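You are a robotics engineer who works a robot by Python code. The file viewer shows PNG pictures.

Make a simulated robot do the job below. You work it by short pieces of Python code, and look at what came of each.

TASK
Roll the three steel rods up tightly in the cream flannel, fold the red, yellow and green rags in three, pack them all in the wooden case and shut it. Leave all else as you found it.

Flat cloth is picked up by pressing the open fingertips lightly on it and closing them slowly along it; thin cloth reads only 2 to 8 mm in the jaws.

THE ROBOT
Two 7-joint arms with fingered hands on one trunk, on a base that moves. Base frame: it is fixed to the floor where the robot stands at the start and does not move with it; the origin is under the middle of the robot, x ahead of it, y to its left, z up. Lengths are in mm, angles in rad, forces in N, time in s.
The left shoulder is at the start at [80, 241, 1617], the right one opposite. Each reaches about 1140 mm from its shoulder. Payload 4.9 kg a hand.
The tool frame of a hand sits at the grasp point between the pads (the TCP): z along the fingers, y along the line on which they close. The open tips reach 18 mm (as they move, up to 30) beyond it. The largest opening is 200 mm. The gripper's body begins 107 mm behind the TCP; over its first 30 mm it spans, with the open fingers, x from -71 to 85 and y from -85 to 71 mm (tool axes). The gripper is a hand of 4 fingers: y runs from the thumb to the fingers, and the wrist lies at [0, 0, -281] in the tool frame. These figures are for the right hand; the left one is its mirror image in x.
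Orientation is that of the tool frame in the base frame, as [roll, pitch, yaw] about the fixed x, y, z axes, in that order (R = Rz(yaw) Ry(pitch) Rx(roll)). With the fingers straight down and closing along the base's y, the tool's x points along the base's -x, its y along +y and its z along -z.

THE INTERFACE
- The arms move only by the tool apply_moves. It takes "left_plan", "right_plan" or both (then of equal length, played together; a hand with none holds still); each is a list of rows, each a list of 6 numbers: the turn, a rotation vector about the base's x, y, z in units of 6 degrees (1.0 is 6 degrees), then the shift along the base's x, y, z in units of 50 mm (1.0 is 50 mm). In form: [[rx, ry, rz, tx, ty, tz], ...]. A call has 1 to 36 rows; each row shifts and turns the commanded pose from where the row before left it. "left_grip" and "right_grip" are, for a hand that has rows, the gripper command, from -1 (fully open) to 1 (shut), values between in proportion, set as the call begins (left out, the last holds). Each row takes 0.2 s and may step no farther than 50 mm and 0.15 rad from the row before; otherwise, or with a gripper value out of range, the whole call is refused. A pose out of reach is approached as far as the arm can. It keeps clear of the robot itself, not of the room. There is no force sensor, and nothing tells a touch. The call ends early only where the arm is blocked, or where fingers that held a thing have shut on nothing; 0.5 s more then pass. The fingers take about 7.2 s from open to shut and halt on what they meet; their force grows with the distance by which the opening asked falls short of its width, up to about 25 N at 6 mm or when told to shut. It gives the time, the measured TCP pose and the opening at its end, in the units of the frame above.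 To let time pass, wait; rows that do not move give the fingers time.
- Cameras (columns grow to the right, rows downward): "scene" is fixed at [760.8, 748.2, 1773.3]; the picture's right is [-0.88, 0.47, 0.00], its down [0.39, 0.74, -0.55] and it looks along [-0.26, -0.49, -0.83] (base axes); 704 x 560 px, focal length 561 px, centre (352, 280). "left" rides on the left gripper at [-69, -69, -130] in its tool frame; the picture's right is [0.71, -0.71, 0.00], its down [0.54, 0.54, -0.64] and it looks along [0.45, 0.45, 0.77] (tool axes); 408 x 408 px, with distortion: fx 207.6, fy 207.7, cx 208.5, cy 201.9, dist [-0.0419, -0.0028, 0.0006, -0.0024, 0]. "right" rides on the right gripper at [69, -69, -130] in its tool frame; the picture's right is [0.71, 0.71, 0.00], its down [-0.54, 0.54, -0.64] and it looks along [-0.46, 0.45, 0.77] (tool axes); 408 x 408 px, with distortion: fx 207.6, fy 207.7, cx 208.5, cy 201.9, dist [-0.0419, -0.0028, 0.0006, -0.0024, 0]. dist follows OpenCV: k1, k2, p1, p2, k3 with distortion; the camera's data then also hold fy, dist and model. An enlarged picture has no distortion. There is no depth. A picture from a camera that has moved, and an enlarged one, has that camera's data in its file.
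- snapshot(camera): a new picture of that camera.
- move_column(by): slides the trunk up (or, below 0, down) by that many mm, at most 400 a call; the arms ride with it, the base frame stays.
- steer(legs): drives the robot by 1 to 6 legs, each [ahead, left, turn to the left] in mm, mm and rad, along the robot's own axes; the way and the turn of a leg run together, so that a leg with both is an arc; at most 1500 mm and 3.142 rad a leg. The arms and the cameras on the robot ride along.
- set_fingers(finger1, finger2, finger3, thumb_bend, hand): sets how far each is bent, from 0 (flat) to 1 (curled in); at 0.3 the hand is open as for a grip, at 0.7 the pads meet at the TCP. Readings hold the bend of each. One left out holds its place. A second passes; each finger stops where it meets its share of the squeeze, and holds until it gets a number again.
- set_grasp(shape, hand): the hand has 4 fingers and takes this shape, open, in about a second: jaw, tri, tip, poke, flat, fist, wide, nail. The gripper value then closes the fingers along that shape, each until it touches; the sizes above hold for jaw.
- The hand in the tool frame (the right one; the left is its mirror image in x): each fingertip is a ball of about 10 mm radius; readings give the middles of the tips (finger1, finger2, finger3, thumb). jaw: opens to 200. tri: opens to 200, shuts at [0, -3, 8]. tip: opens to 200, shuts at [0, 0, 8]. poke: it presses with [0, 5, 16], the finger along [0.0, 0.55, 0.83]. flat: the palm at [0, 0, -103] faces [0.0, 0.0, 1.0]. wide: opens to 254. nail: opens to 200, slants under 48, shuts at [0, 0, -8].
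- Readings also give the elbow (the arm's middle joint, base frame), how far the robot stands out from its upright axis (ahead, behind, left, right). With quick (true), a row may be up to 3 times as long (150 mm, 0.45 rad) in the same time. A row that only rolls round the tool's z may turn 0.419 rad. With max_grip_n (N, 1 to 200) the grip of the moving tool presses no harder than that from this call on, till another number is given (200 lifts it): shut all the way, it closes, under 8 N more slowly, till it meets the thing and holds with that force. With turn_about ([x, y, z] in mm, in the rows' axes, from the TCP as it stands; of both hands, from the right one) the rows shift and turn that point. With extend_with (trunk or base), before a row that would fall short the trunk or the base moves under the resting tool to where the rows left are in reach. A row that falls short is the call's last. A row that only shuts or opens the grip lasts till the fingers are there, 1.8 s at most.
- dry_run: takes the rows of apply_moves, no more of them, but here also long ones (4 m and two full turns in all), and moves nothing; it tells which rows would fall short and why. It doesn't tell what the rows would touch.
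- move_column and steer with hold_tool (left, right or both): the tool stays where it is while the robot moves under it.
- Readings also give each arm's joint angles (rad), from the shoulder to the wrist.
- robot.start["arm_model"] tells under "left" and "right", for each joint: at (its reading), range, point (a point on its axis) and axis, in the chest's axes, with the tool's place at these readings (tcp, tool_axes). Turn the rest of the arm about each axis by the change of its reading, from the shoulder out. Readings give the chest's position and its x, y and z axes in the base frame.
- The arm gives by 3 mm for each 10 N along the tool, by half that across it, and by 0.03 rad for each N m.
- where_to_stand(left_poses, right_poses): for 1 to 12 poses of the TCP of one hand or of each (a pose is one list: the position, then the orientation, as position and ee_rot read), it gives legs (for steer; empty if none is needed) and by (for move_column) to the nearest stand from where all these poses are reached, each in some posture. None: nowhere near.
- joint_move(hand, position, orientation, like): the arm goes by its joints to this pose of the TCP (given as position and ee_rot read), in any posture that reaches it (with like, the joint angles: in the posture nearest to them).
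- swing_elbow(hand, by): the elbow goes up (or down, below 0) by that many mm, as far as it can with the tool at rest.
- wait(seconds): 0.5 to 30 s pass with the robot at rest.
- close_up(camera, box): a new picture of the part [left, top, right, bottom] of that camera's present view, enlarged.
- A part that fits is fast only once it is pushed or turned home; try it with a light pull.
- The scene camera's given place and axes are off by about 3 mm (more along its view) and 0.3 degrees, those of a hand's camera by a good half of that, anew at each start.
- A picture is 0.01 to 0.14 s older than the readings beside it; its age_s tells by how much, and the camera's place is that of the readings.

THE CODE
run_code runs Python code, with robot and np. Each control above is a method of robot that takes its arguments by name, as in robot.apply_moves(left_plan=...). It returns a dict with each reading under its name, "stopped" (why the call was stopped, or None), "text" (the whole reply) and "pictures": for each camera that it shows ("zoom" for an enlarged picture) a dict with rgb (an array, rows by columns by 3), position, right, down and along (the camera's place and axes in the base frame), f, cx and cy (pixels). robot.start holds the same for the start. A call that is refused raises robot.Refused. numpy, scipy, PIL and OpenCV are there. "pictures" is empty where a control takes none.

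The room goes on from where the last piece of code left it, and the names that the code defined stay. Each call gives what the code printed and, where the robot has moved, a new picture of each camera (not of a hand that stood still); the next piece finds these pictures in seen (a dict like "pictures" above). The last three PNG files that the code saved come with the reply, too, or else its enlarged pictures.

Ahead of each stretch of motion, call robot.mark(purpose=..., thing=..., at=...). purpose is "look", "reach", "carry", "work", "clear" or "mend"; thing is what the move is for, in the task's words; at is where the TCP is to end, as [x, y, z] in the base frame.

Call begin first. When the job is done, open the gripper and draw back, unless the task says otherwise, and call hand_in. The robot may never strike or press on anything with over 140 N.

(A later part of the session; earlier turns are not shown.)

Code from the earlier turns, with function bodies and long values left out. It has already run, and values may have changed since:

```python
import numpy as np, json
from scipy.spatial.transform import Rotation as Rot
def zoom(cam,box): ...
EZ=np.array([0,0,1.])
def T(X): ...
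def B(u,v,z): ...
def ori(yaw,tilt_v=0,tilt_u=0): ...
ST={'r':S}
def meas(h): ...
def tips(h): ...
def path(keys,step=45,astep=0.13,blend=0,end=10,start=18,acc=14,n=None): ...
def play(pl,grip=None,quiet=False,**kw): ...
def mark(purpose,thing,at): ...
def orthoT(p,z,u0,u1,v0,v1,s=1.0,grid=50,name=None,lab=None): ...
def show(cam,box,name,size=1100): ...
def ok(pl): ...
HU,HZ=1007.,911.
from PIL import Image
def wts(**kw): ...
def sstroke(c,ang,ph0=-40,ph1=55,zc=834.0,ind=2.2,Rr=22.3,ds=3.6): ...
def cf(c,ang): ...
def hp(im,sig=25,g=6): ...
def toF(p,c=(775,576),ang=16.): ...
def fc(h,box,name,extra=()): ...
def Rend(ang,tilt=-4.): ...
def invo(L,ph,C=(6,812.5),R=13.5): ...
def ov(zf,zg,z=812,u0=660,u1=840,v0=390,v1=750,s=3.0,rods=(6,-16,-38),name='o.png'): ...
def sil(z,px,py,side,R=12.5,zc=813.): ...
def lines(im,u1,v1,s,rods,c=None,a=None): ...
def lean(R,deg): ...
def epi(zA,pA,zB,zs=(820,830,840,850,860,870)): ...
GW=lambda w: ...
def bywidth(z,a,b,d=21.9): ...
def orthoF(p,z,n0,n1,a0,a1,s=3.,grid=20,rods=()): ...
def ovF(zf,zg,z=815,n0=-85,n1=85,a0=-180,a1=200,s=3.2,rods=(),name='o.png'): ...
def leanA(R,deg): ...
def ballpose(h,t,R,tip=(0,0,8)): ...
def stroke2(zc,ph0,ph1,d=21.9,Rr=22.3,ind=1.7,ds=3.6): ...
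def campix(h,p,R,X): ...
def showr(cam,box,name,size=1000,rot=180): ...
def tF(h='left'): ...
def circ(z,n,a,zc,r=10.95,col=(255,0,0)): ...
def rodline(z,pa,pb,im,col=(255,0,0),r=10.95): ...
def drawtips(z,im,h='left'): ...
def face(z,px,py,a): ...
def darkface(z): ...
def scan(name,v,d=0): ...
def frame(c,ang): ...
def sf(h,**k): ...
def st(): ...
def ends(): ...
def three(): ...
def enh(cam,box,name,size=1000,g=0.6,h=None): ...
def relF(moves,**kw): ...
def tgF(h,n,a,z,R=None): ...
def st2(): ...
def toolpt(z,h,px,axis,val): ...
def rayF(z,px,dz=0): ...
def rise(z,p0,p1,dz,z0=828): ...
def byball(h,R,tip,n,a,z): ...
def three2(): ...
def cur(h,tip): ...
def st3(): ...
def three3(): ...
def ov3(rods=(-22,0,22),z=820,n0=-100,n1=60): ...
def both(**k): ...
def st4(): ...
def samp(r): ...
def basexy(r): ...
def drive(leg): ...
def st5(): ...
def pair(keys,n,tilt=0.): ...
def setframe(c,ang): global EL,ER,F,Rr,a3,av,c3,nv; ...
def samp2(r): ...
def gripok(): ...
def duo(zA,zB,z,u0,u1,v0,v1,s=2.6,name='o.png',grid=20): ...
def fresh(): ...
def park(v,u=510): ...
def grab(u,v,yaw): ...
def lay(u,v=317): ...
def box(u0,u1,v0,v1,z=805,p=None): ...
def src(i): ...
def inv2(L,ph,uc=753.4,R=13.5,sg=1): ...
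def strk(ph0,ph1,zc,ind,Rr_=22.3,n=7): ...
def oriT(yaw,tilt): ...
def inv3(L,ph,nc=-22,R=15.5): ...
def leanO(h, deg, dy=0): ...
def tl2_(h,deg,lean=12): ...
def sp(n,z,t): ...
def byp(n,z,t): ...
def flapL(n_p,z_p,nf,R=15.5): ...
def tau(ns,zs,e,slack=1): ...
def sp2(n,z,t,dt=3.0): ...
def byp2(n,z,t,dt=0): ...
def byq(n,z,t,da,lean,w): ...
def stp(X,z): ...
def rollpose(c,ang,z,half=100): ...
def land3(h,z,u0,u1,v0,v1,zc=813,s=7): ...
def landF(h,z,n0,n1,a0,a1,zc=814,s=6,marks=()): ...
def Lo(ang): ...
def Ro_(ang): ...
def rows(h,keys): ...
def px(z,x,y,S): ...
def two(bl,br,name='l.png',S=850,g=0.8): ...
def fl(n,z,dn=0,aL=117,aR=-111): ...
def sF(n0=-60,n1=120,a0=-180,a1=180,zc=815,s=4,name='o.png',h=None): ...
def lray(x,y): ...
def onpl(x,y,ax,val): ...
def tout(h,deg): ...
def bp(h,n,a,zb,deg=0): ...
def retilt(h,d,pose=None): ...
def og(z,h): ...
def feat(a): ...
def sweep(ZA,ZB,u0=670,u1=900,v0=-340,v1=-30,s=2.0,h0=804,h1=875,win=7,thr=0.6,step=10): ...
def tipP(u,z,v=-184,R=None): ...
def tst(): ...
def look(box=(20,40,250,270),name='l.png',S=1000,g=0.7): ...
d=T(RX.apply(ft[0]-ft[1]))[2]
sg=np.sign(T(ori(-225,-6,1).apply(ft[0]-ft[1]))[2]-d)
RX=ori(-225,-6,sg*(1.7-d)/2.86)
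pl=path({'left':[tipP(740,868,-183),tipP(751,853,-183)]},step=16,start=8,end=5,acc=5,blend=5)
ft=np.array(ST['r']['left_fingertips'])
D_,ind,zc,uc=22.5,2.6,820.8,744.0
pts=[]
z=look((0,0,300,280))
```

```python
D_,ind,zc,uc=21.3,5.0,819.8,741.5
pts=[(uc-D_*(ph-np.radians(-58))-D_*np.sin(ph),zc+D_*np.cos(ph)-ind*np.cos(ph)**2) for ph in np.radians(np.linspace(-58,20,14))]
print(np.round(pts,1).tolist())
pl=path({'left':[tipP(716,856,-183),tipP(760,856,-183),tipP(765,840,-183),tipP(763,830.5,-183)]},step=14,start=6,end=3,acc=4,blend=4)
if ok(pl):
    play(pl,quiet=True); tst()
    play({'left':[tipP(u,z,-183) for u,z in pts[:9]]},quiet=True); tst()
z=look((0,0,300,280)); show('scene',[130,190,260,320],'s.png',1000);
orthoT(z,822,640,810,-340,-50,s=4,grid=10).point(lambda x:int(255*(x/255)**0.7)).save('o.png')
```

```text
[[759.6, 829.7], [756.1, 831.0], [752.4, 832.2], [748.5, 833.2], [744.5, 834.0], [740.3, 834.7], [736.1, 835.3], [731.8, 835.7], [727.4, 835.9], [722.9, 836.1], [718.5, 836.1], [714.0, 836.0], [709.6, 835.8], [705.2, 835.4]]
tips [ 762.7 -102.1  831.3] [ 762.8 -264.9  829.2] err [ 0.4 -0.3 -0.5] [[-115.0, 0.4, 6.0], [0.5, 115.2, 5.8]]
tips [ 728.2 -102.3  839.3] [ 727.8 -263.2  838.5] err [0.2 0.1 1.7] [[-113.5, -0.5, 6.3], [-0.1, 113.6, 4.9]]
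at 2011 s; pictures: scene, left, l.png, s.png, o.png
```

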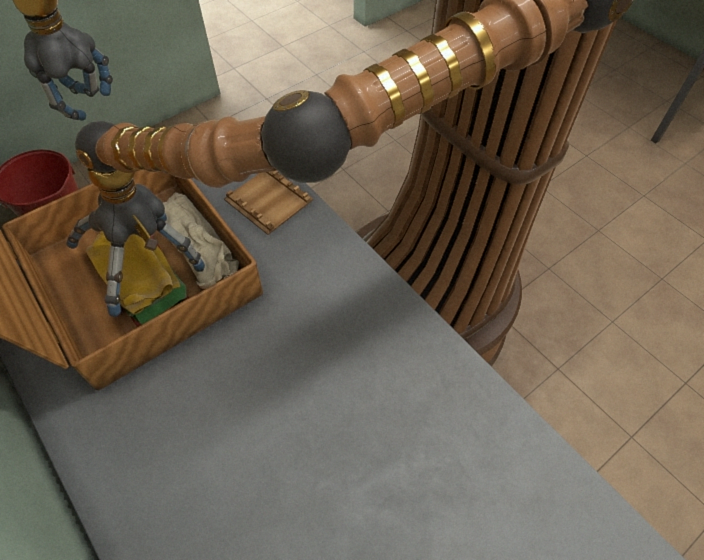

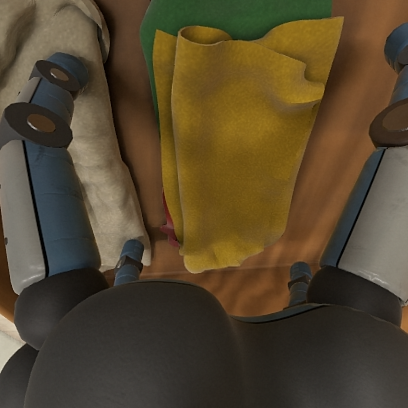

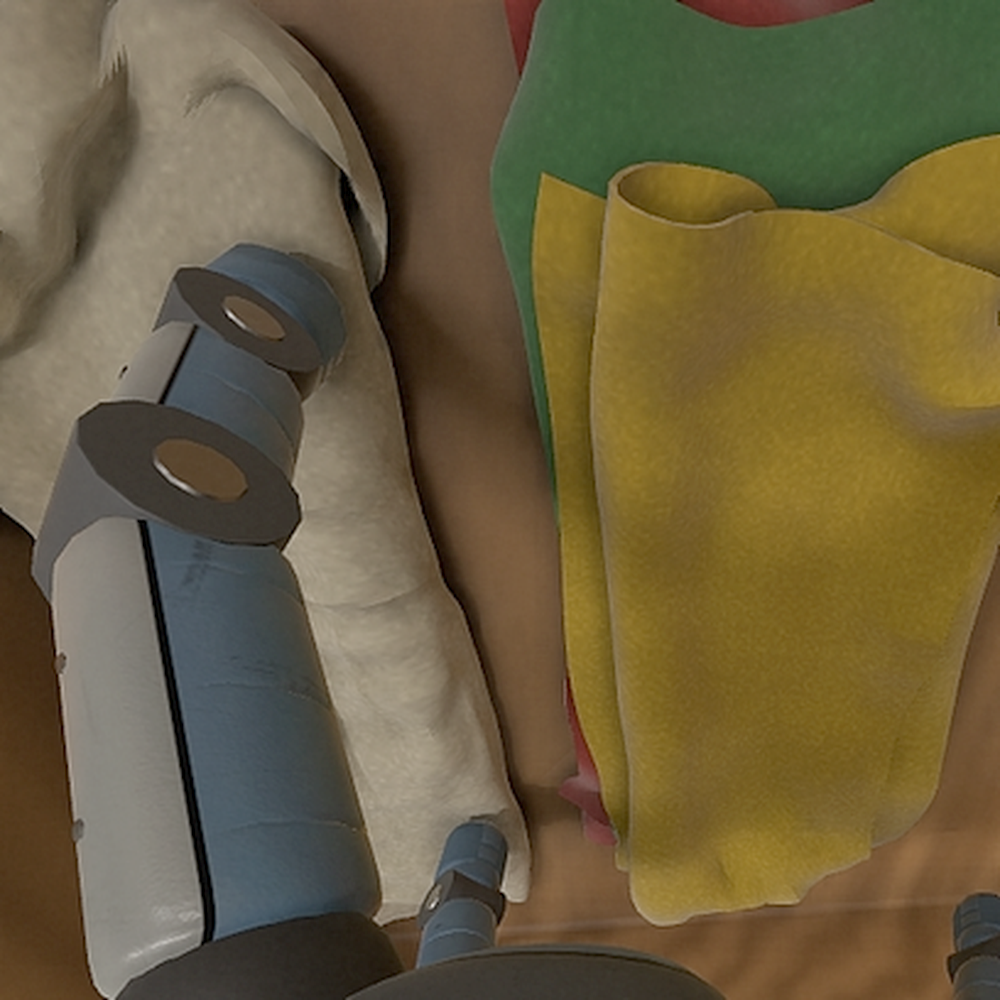

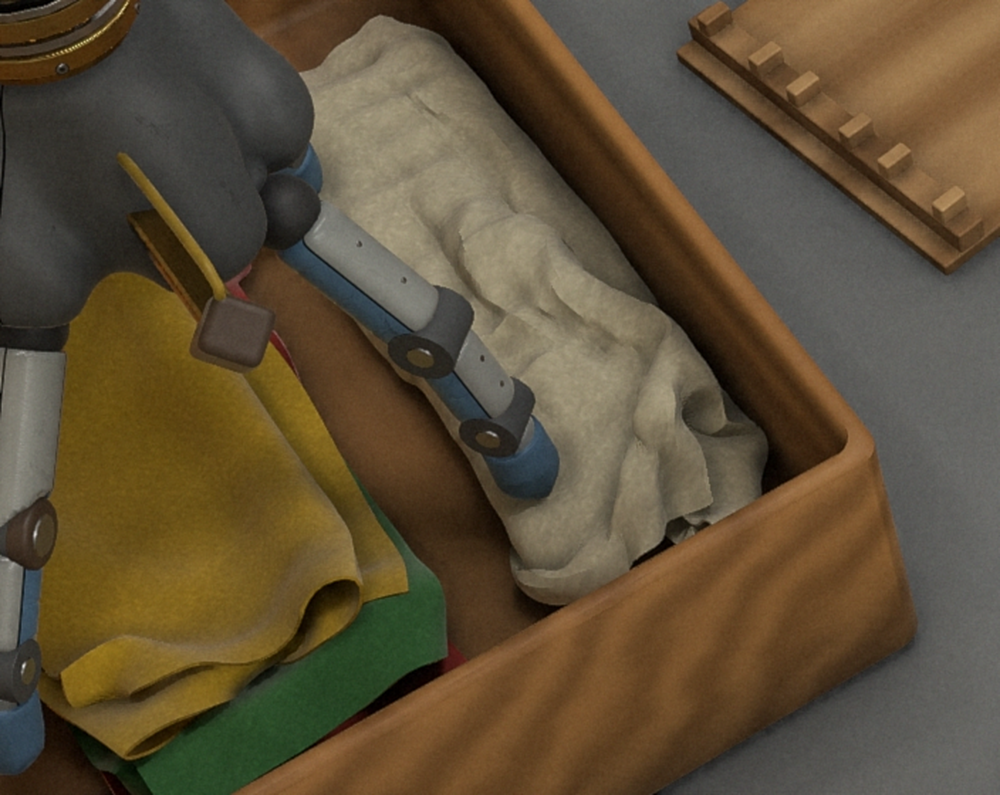

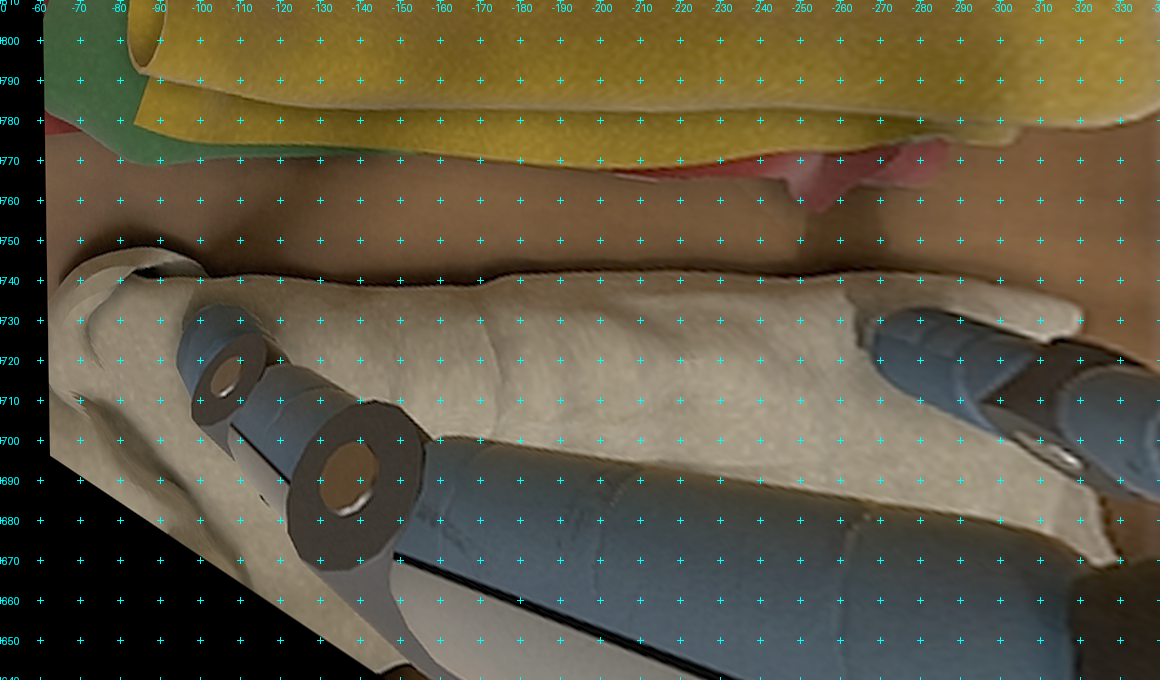

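```python
play({'left':[tipP(u,z-0.5,-183) for u,z in pts[9:]]+[tipP(701,834.6,-183),tipP(697,834.6,-183)]},quiet=True); tst()
z=look((0,0,300,280)); show('scene',[130,190,260,320],'s.png',1000);
orthoT(z,822,640,810,-340,-50,s=4,grid=10).point(lambda x:int(255*(x/255)**0.7)).save('o.png')
```

```text
tips [ 697.1 -100.9  838.9] [ 693.3 -265.3  837.2] err [0.4 0.2 2. ] [[-115.1, -0.3, 5.8], [-1.1, 118.2, 4.9]]
at 2014 s; pictures: scene, left, l.png, s.png, o.png
```

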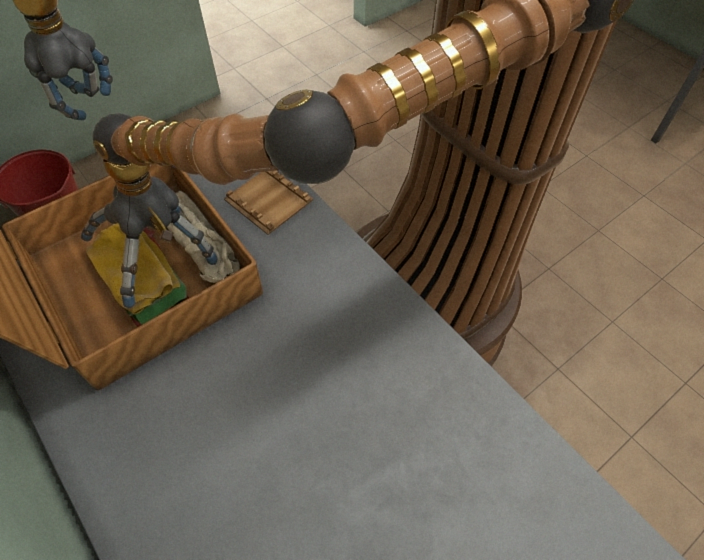

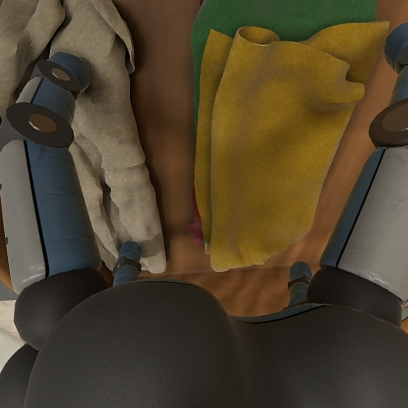

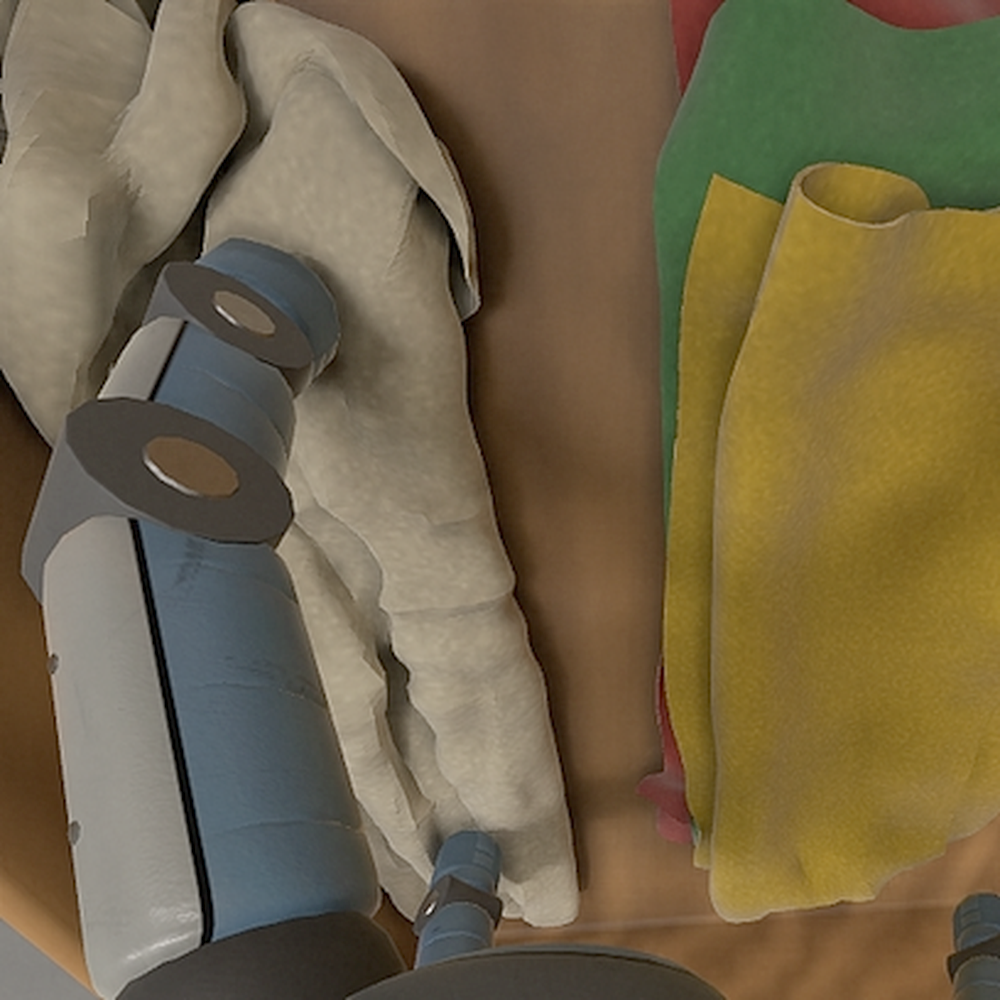

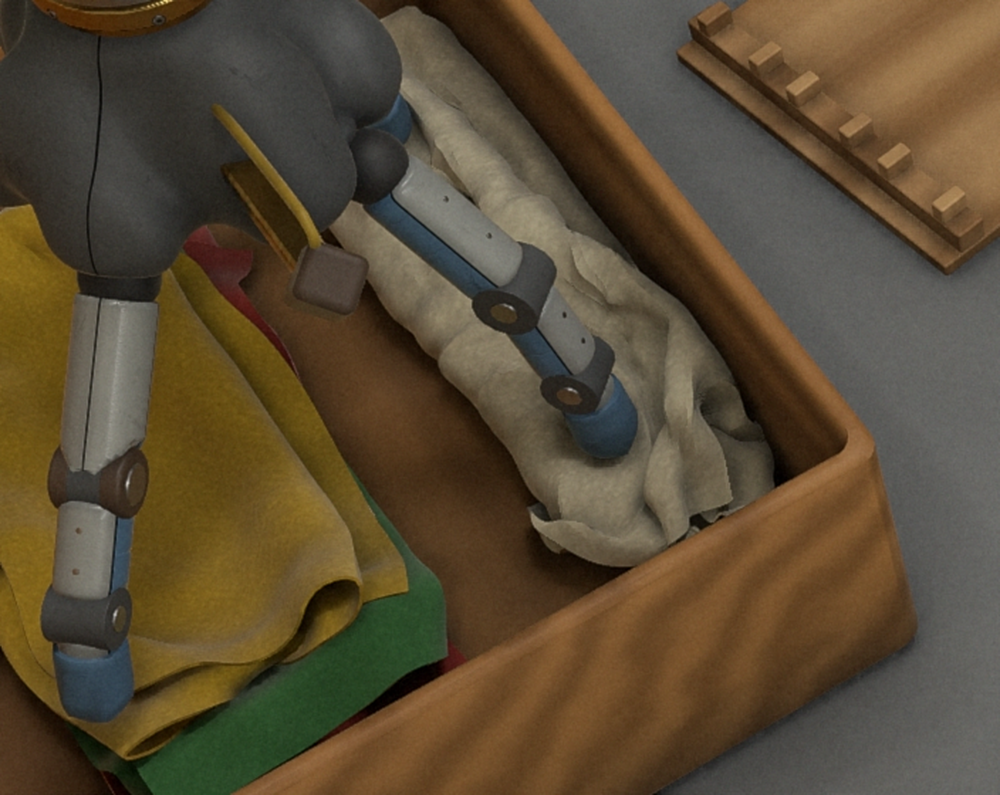

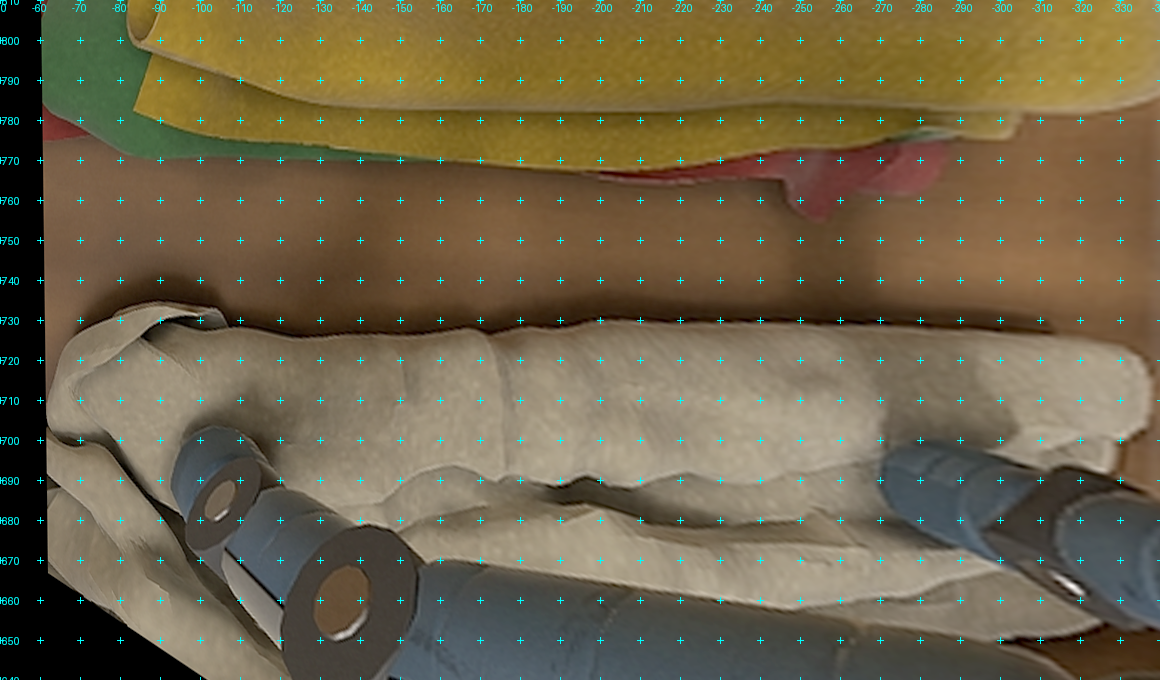

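```python
play(path({'left':[tipP(688,837.5,-183),tipP(677,838.5,-183),tipP(668,837,-183)]},step=6,start=4,end=3,acc=2,blend=1.5),quiet=True); tst()
play(path({'left':[tipP(669,850,-183),tipP(680,880,-183),tipP(735,880,-183)]},step=18,start=6,end=6,acc=5,blend=6),quiet=True); fresh(); tst()
z=look((0,0,300,280)); show('scene',[140,180,270,310],'s.png',1000);
```

```text
tips [ 668.7 -100.8  840.5] [ 665.7 -265.7  838.8] err [-0.2 -0.1  1.5] [[-114.6, -1.2, 5.9], [0.5, 116.9, 5.1]]
tips [ 735.6 -102.2  880.9] [ 734.4 -263.5  879.3] err [0. 0. 0.] [[-113.9, 0.1, 6.7], [-0.3, 114.7, 5.7]]
at 2018 s; pictures: scene, left, l.png, s.png
```

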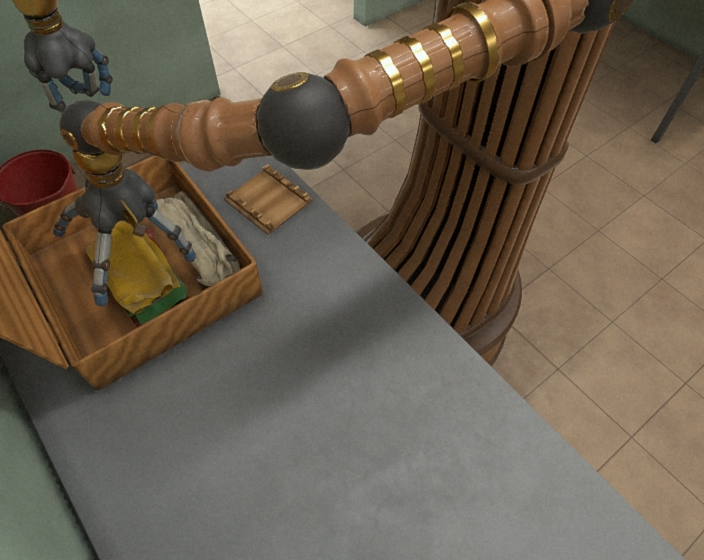

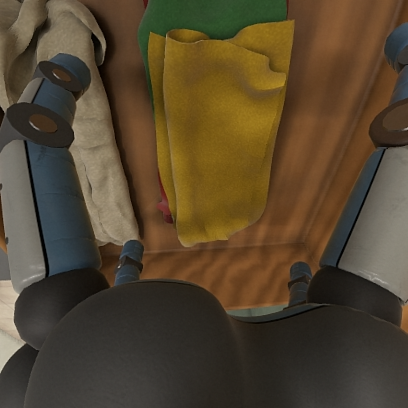

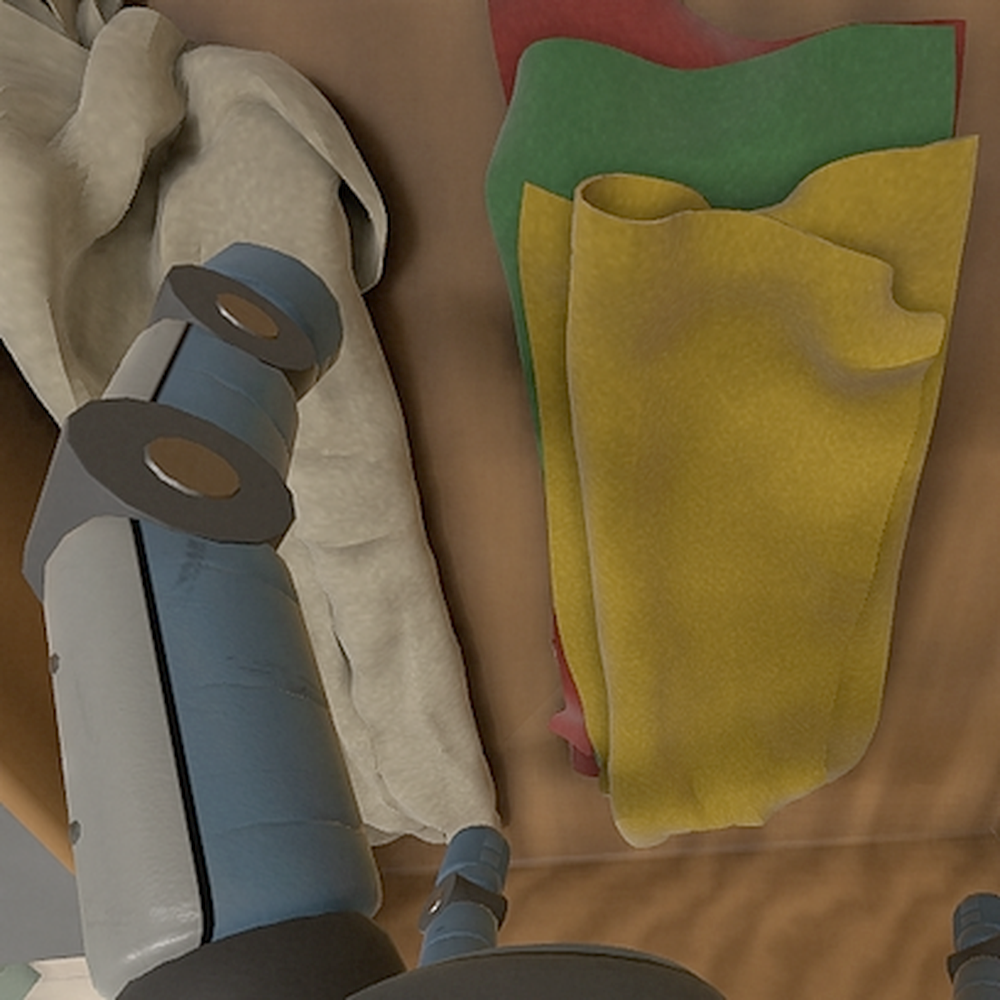

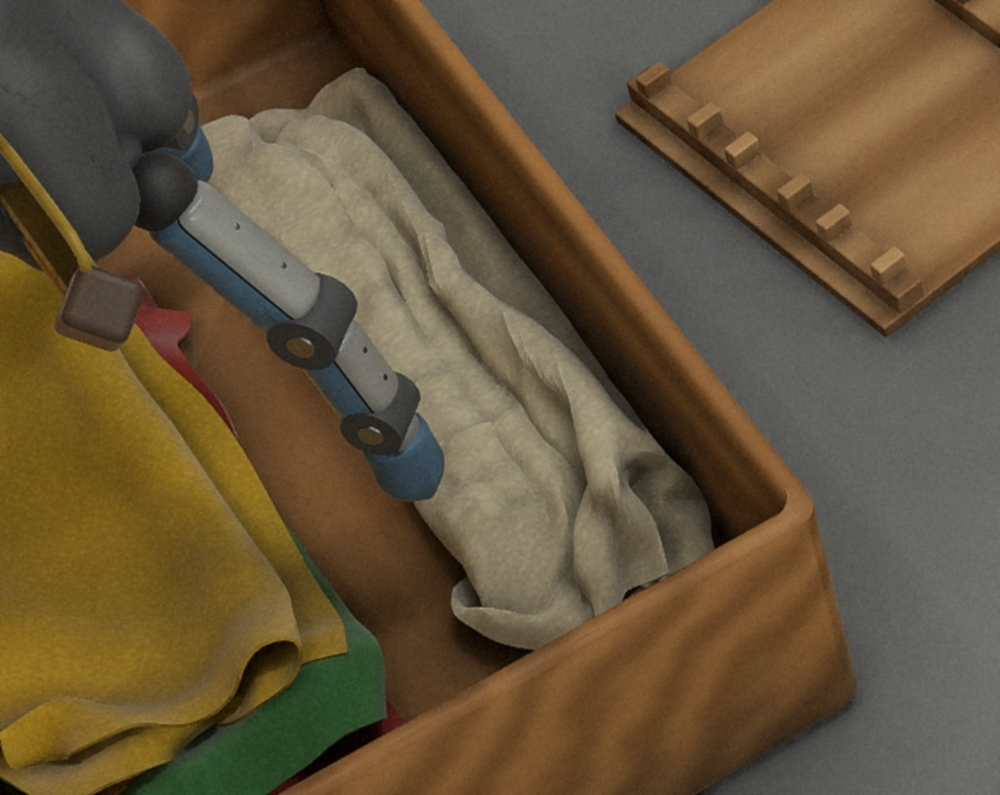

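```python
z=zoom('left',[0,0,200,270]); zs=zoom('scene',[140,180,270,310])
a=orthoT(z,822,630,790,-345,-45,s=4,grid=10).point(lambda x:int(255*(x/255)**0.7)); b=orthoT(zs,826,630,790,-345,-45,s=4,grid=10).point(lambda x:int(255*(x/255)**0.7))
Image.fromarray(np.vstack([np.array(a),np.array(b)])).save('o.png'); print(T(z['position']))
```

```text
[ 802.1  -87.5 1025.4]
at 2018 s; pictures: o.png
```

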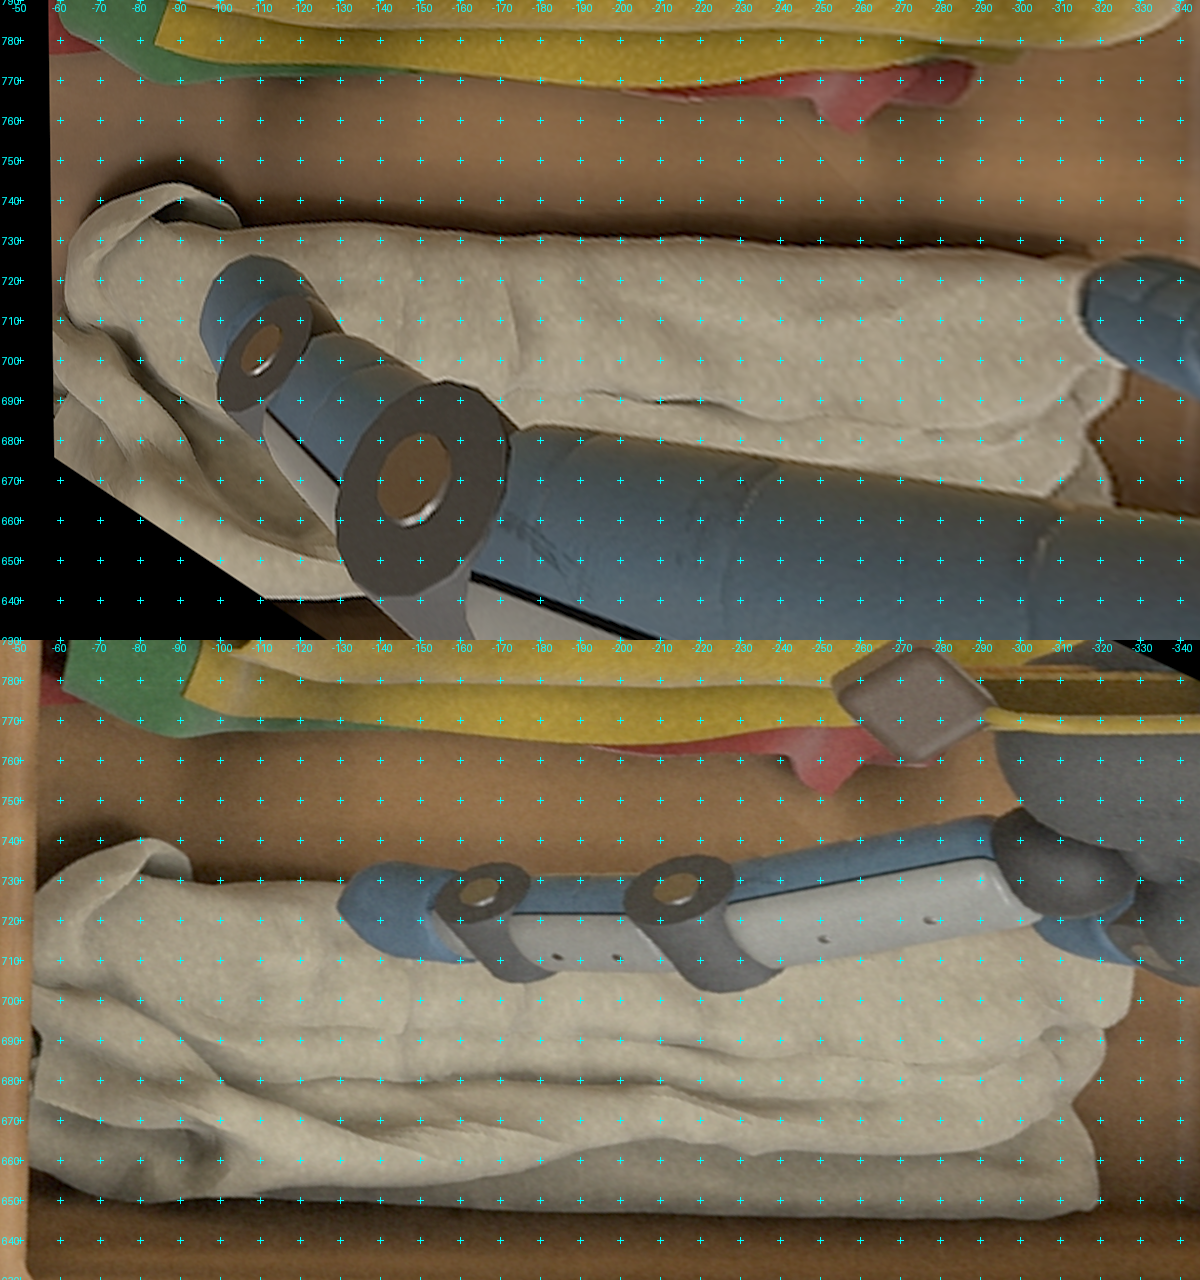

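```python
RX=Rot.from_rotvec(EZ*np.radians(-1.6))*RX
D_,ind,zc,uc=21.3,4.0,819.8,719.0
pts=[(uc-D_*(ph-np.radians(-72))-D_*np.sin(ph),zc+D_*np.cos(ph)-ind*np.cos(ph)**2) for ph in np.radians(np.linspace(-72,-36,7))]
print(np.round(pts,1).tolist())
mark('work','cream flannel: tighten the roll',B(720,-183,835))
pl=path({'left':[tipP(747,850,-183),tipP(745,826,-183)]},step=16,start=8,end=4,acc=4,blend=4)
if ok(pl):
    play(pl,quiet=True); tst()
    play({'left':[tipP(u,z,-183) for u,z in pts]},quiet=True); tst()
z=zoom('left',[0,0,200,270]); zs=zoom('scene',[140,180,270,310])
a=orthoT(z,822,630,790,-345,-45,s=4,grid=10).point(lambda x:int(255*(x/255)**0.7)); b=orthoT(zs,826,630,790,-345,-45,s=4,grid=10).point(lambda x:int(255*(x/255)**0.7))
Image.fromarray(np.vstack([np.array(a),np.array(b)])).save('o.png')
```

```text
[[739.3, 826.0], [736.2, 827.8], [733.0, 829.4], [729.5, 830.9], [725.9, 832.3], [722.1, 833.4], [718.1, 834.4]]
tips [ 748.2 -102.4  825.7] [ 742.8 -263.7  824.8] err [ 0.7  0.1 -0.7] [[-113.9, 0.1, 6.7], [-0.3, 114.7, 5.7]]
tips [ 723.1 -101.   835.5] [ 720.9 -263.2  833.1] err [2.2 0.3 0.5] [[-114.6, -1.2, 6.2], [1.5, 112.1, 7.3]]
at 2021 s; pictures: scene, left, o.png
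```

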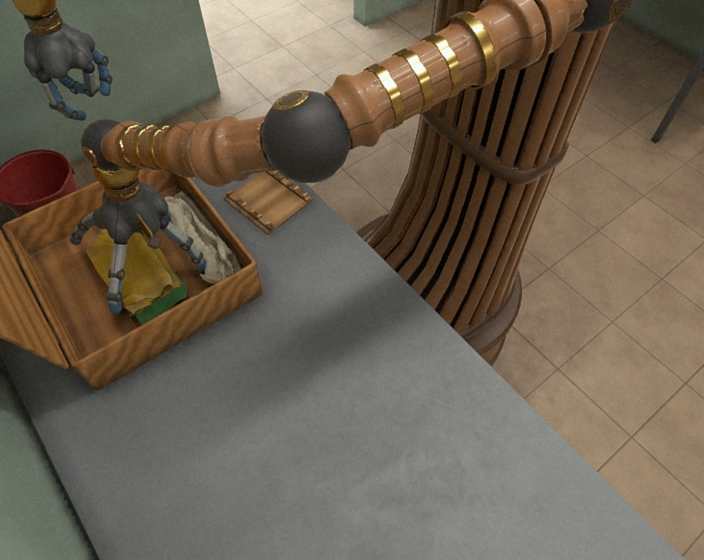

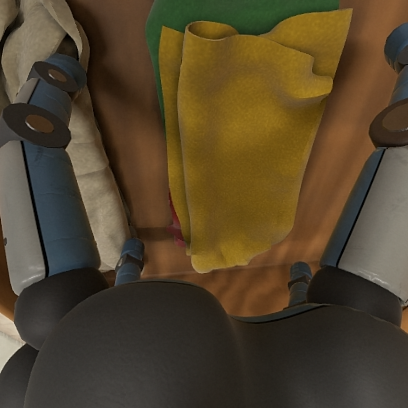

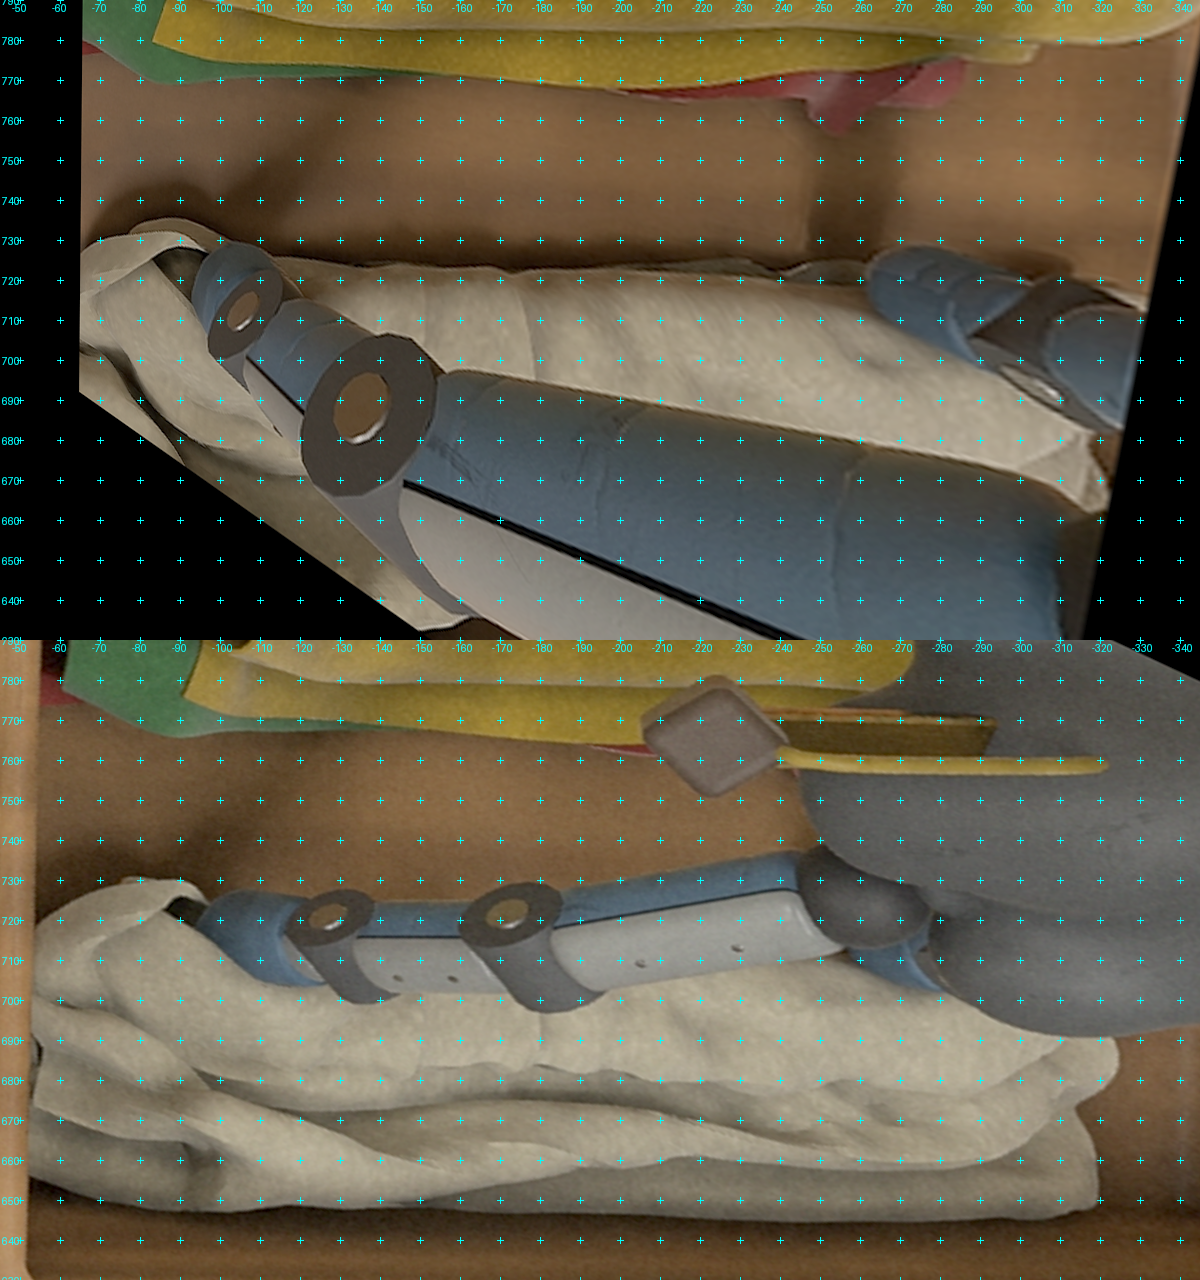

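```python
mark('clear','flannel roll with the three steel rods',B(790,-150,1010))
pl=path({'left':[tipP(724,838,-183),tipP(730,852,-183),tipP(690,965,-183)]},step=24,start=3,end=8,acc=5,blend=5)
if ok(pl): play(pl,quiet=True); fresh(); tst()
ZA=zoom('left',[70,0,290,220]); zs=show('scene',[70,170,280,340],'s.png',1200)
Image.fromarray(np.array(Image.fromarray(ZA['rgb']).resize((1100,1100),Image.LANCZOS))).point(lambda x:int(255*(x/255)**0.7)).save('l.png')
orthoT(ZA,824,630,900,-345,-45,s=4,grid=10).point(lambda x:int(255*(x/255)**0.7)).save('o.png')
```

```text
tips [ 692.8 -101.9  965.9] [ 686.9 -264.   964.4] err [0. 0. 0.] [[-113.7, -0.5, 6.1], [0.1, 115.1, 5.4]]
at 2024 s; pictures: scene, left, s.png, l.png, o.png
```

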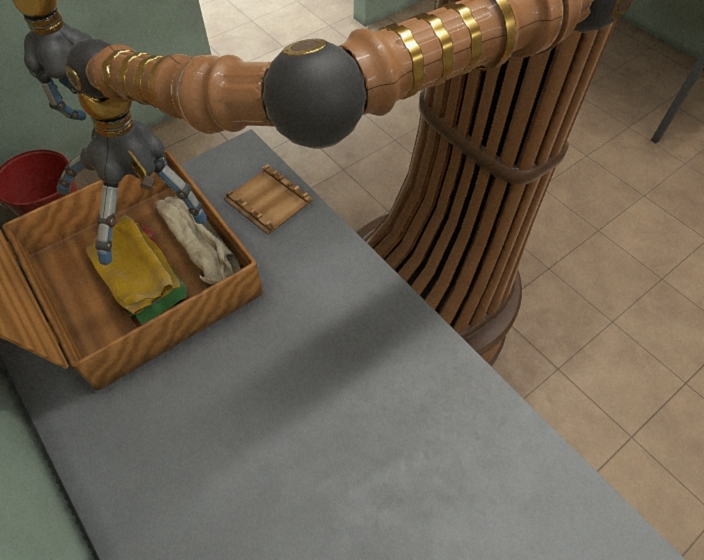

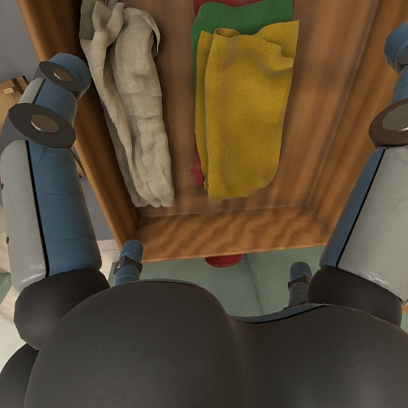

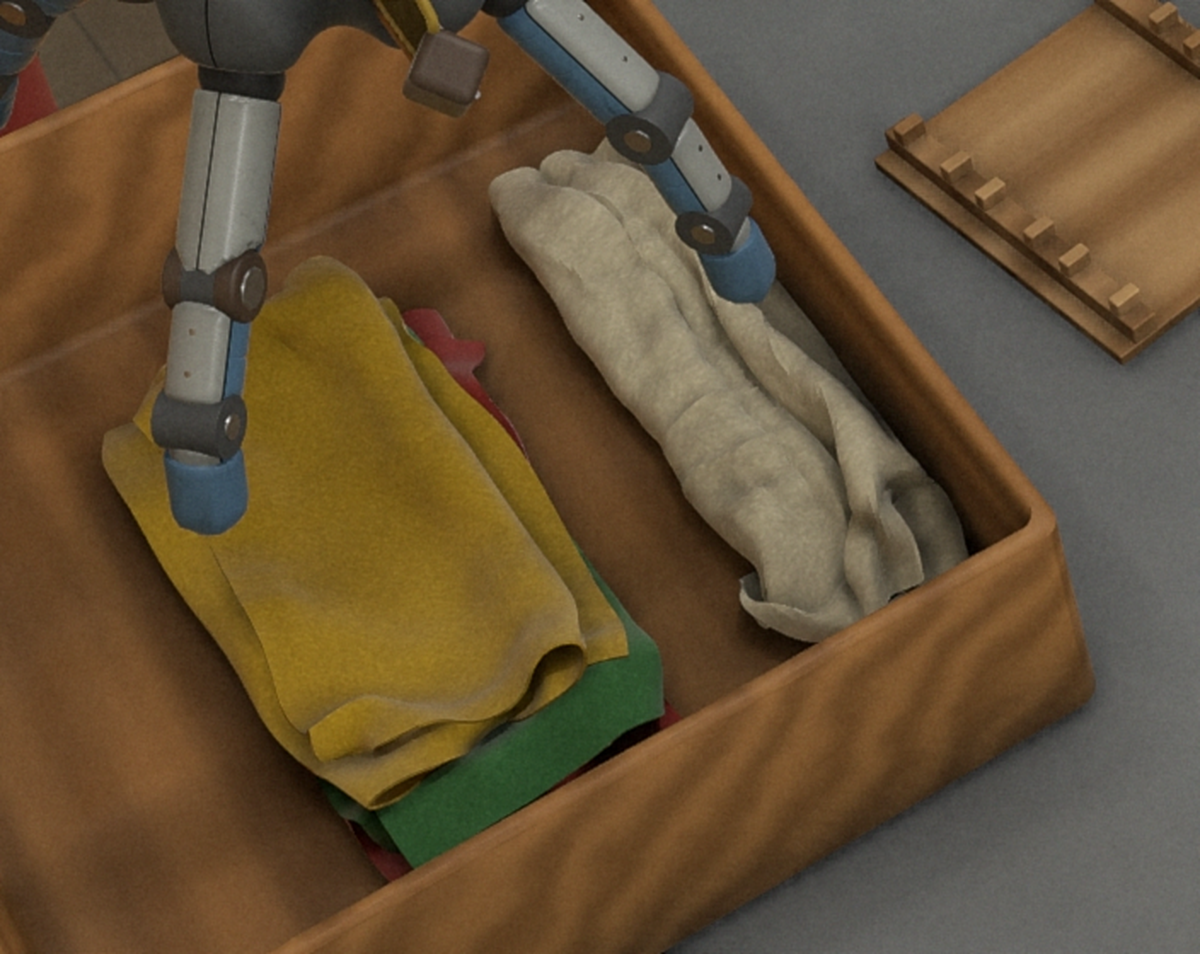

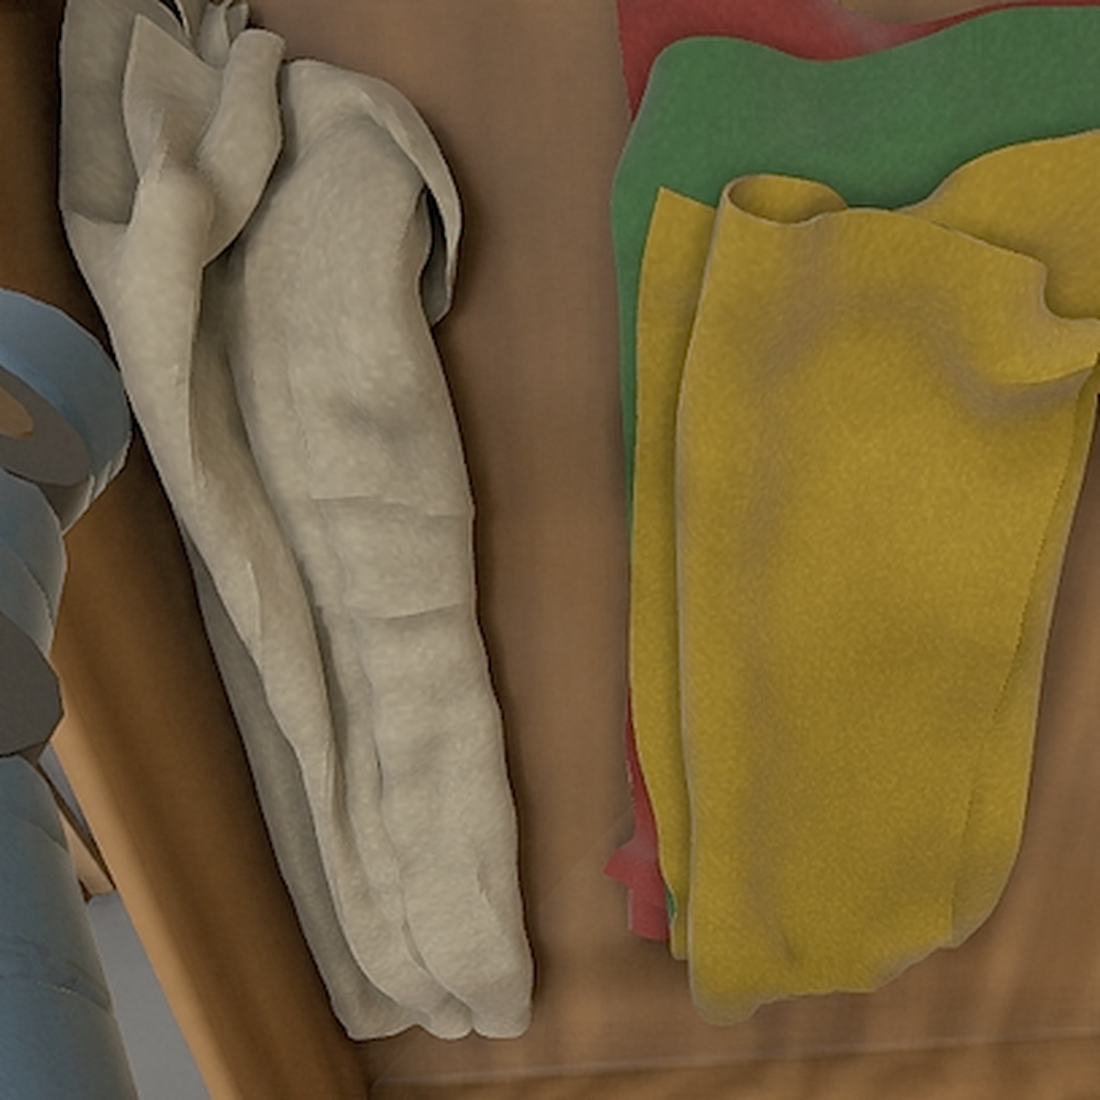

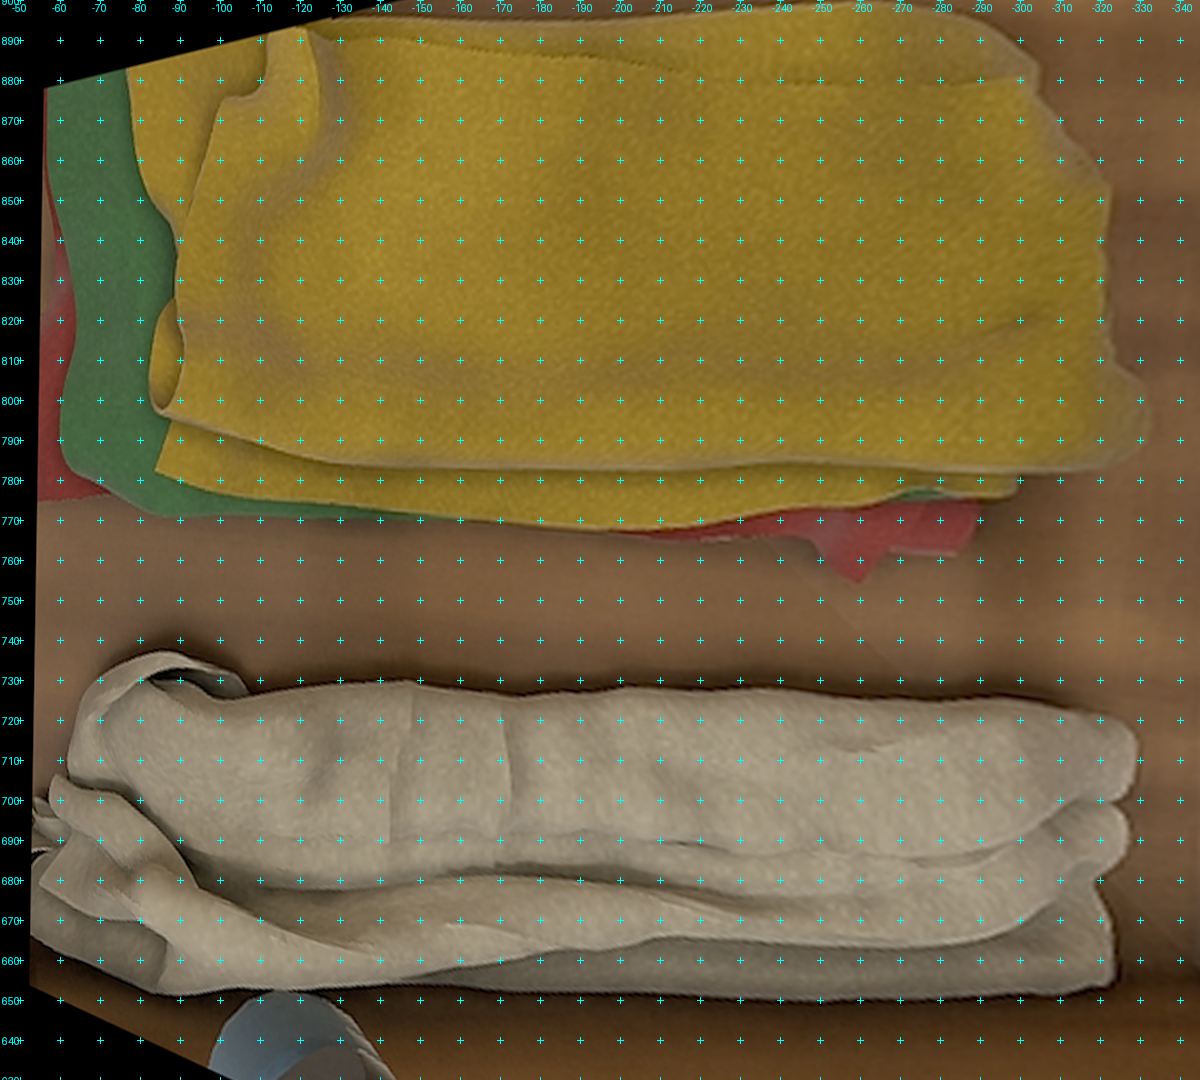

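```python
import inspect
print(HU,HZ)
s=robot.snapshot(camera='scene'); Image.fromarray(s['pictures']['scene']['rgb']).resize((1408,1120),Image.LANCZOS).save('sc.png')
l=robot.snapshot(camera='left'); Image.fromarray(l['pictures']['left']['rgb']).resize((816,816),Image.LANCZOS).save('l.png')
r_=robot.snapshot(camera='right'); Image.fromarray(r_['pictures']['right']['rgb']).resize((816,816),Image.LANCZOS).save('r.png')
print(T(meas('left')[0]),T(meas('right')[0]))
print(tips('left').round(),tips('right').round())
```

```text
1007.0 911.0
[ 769.4 -185.   979.4] [ 735.2 -500.   989.7]
[[ 693. -102.  966.]
 [ 687. -264.  964.]
 [ 864. -287.  999.]
 [ 869.  -90. 1002.]] [[ 684. -529.  982.]
 [ 747. -522. 1046.]
 [ 754. -488.  982.]
 [ 774. -567.  982.]]
at 2024 s; pictures: sc.png, l.png, r.png
```

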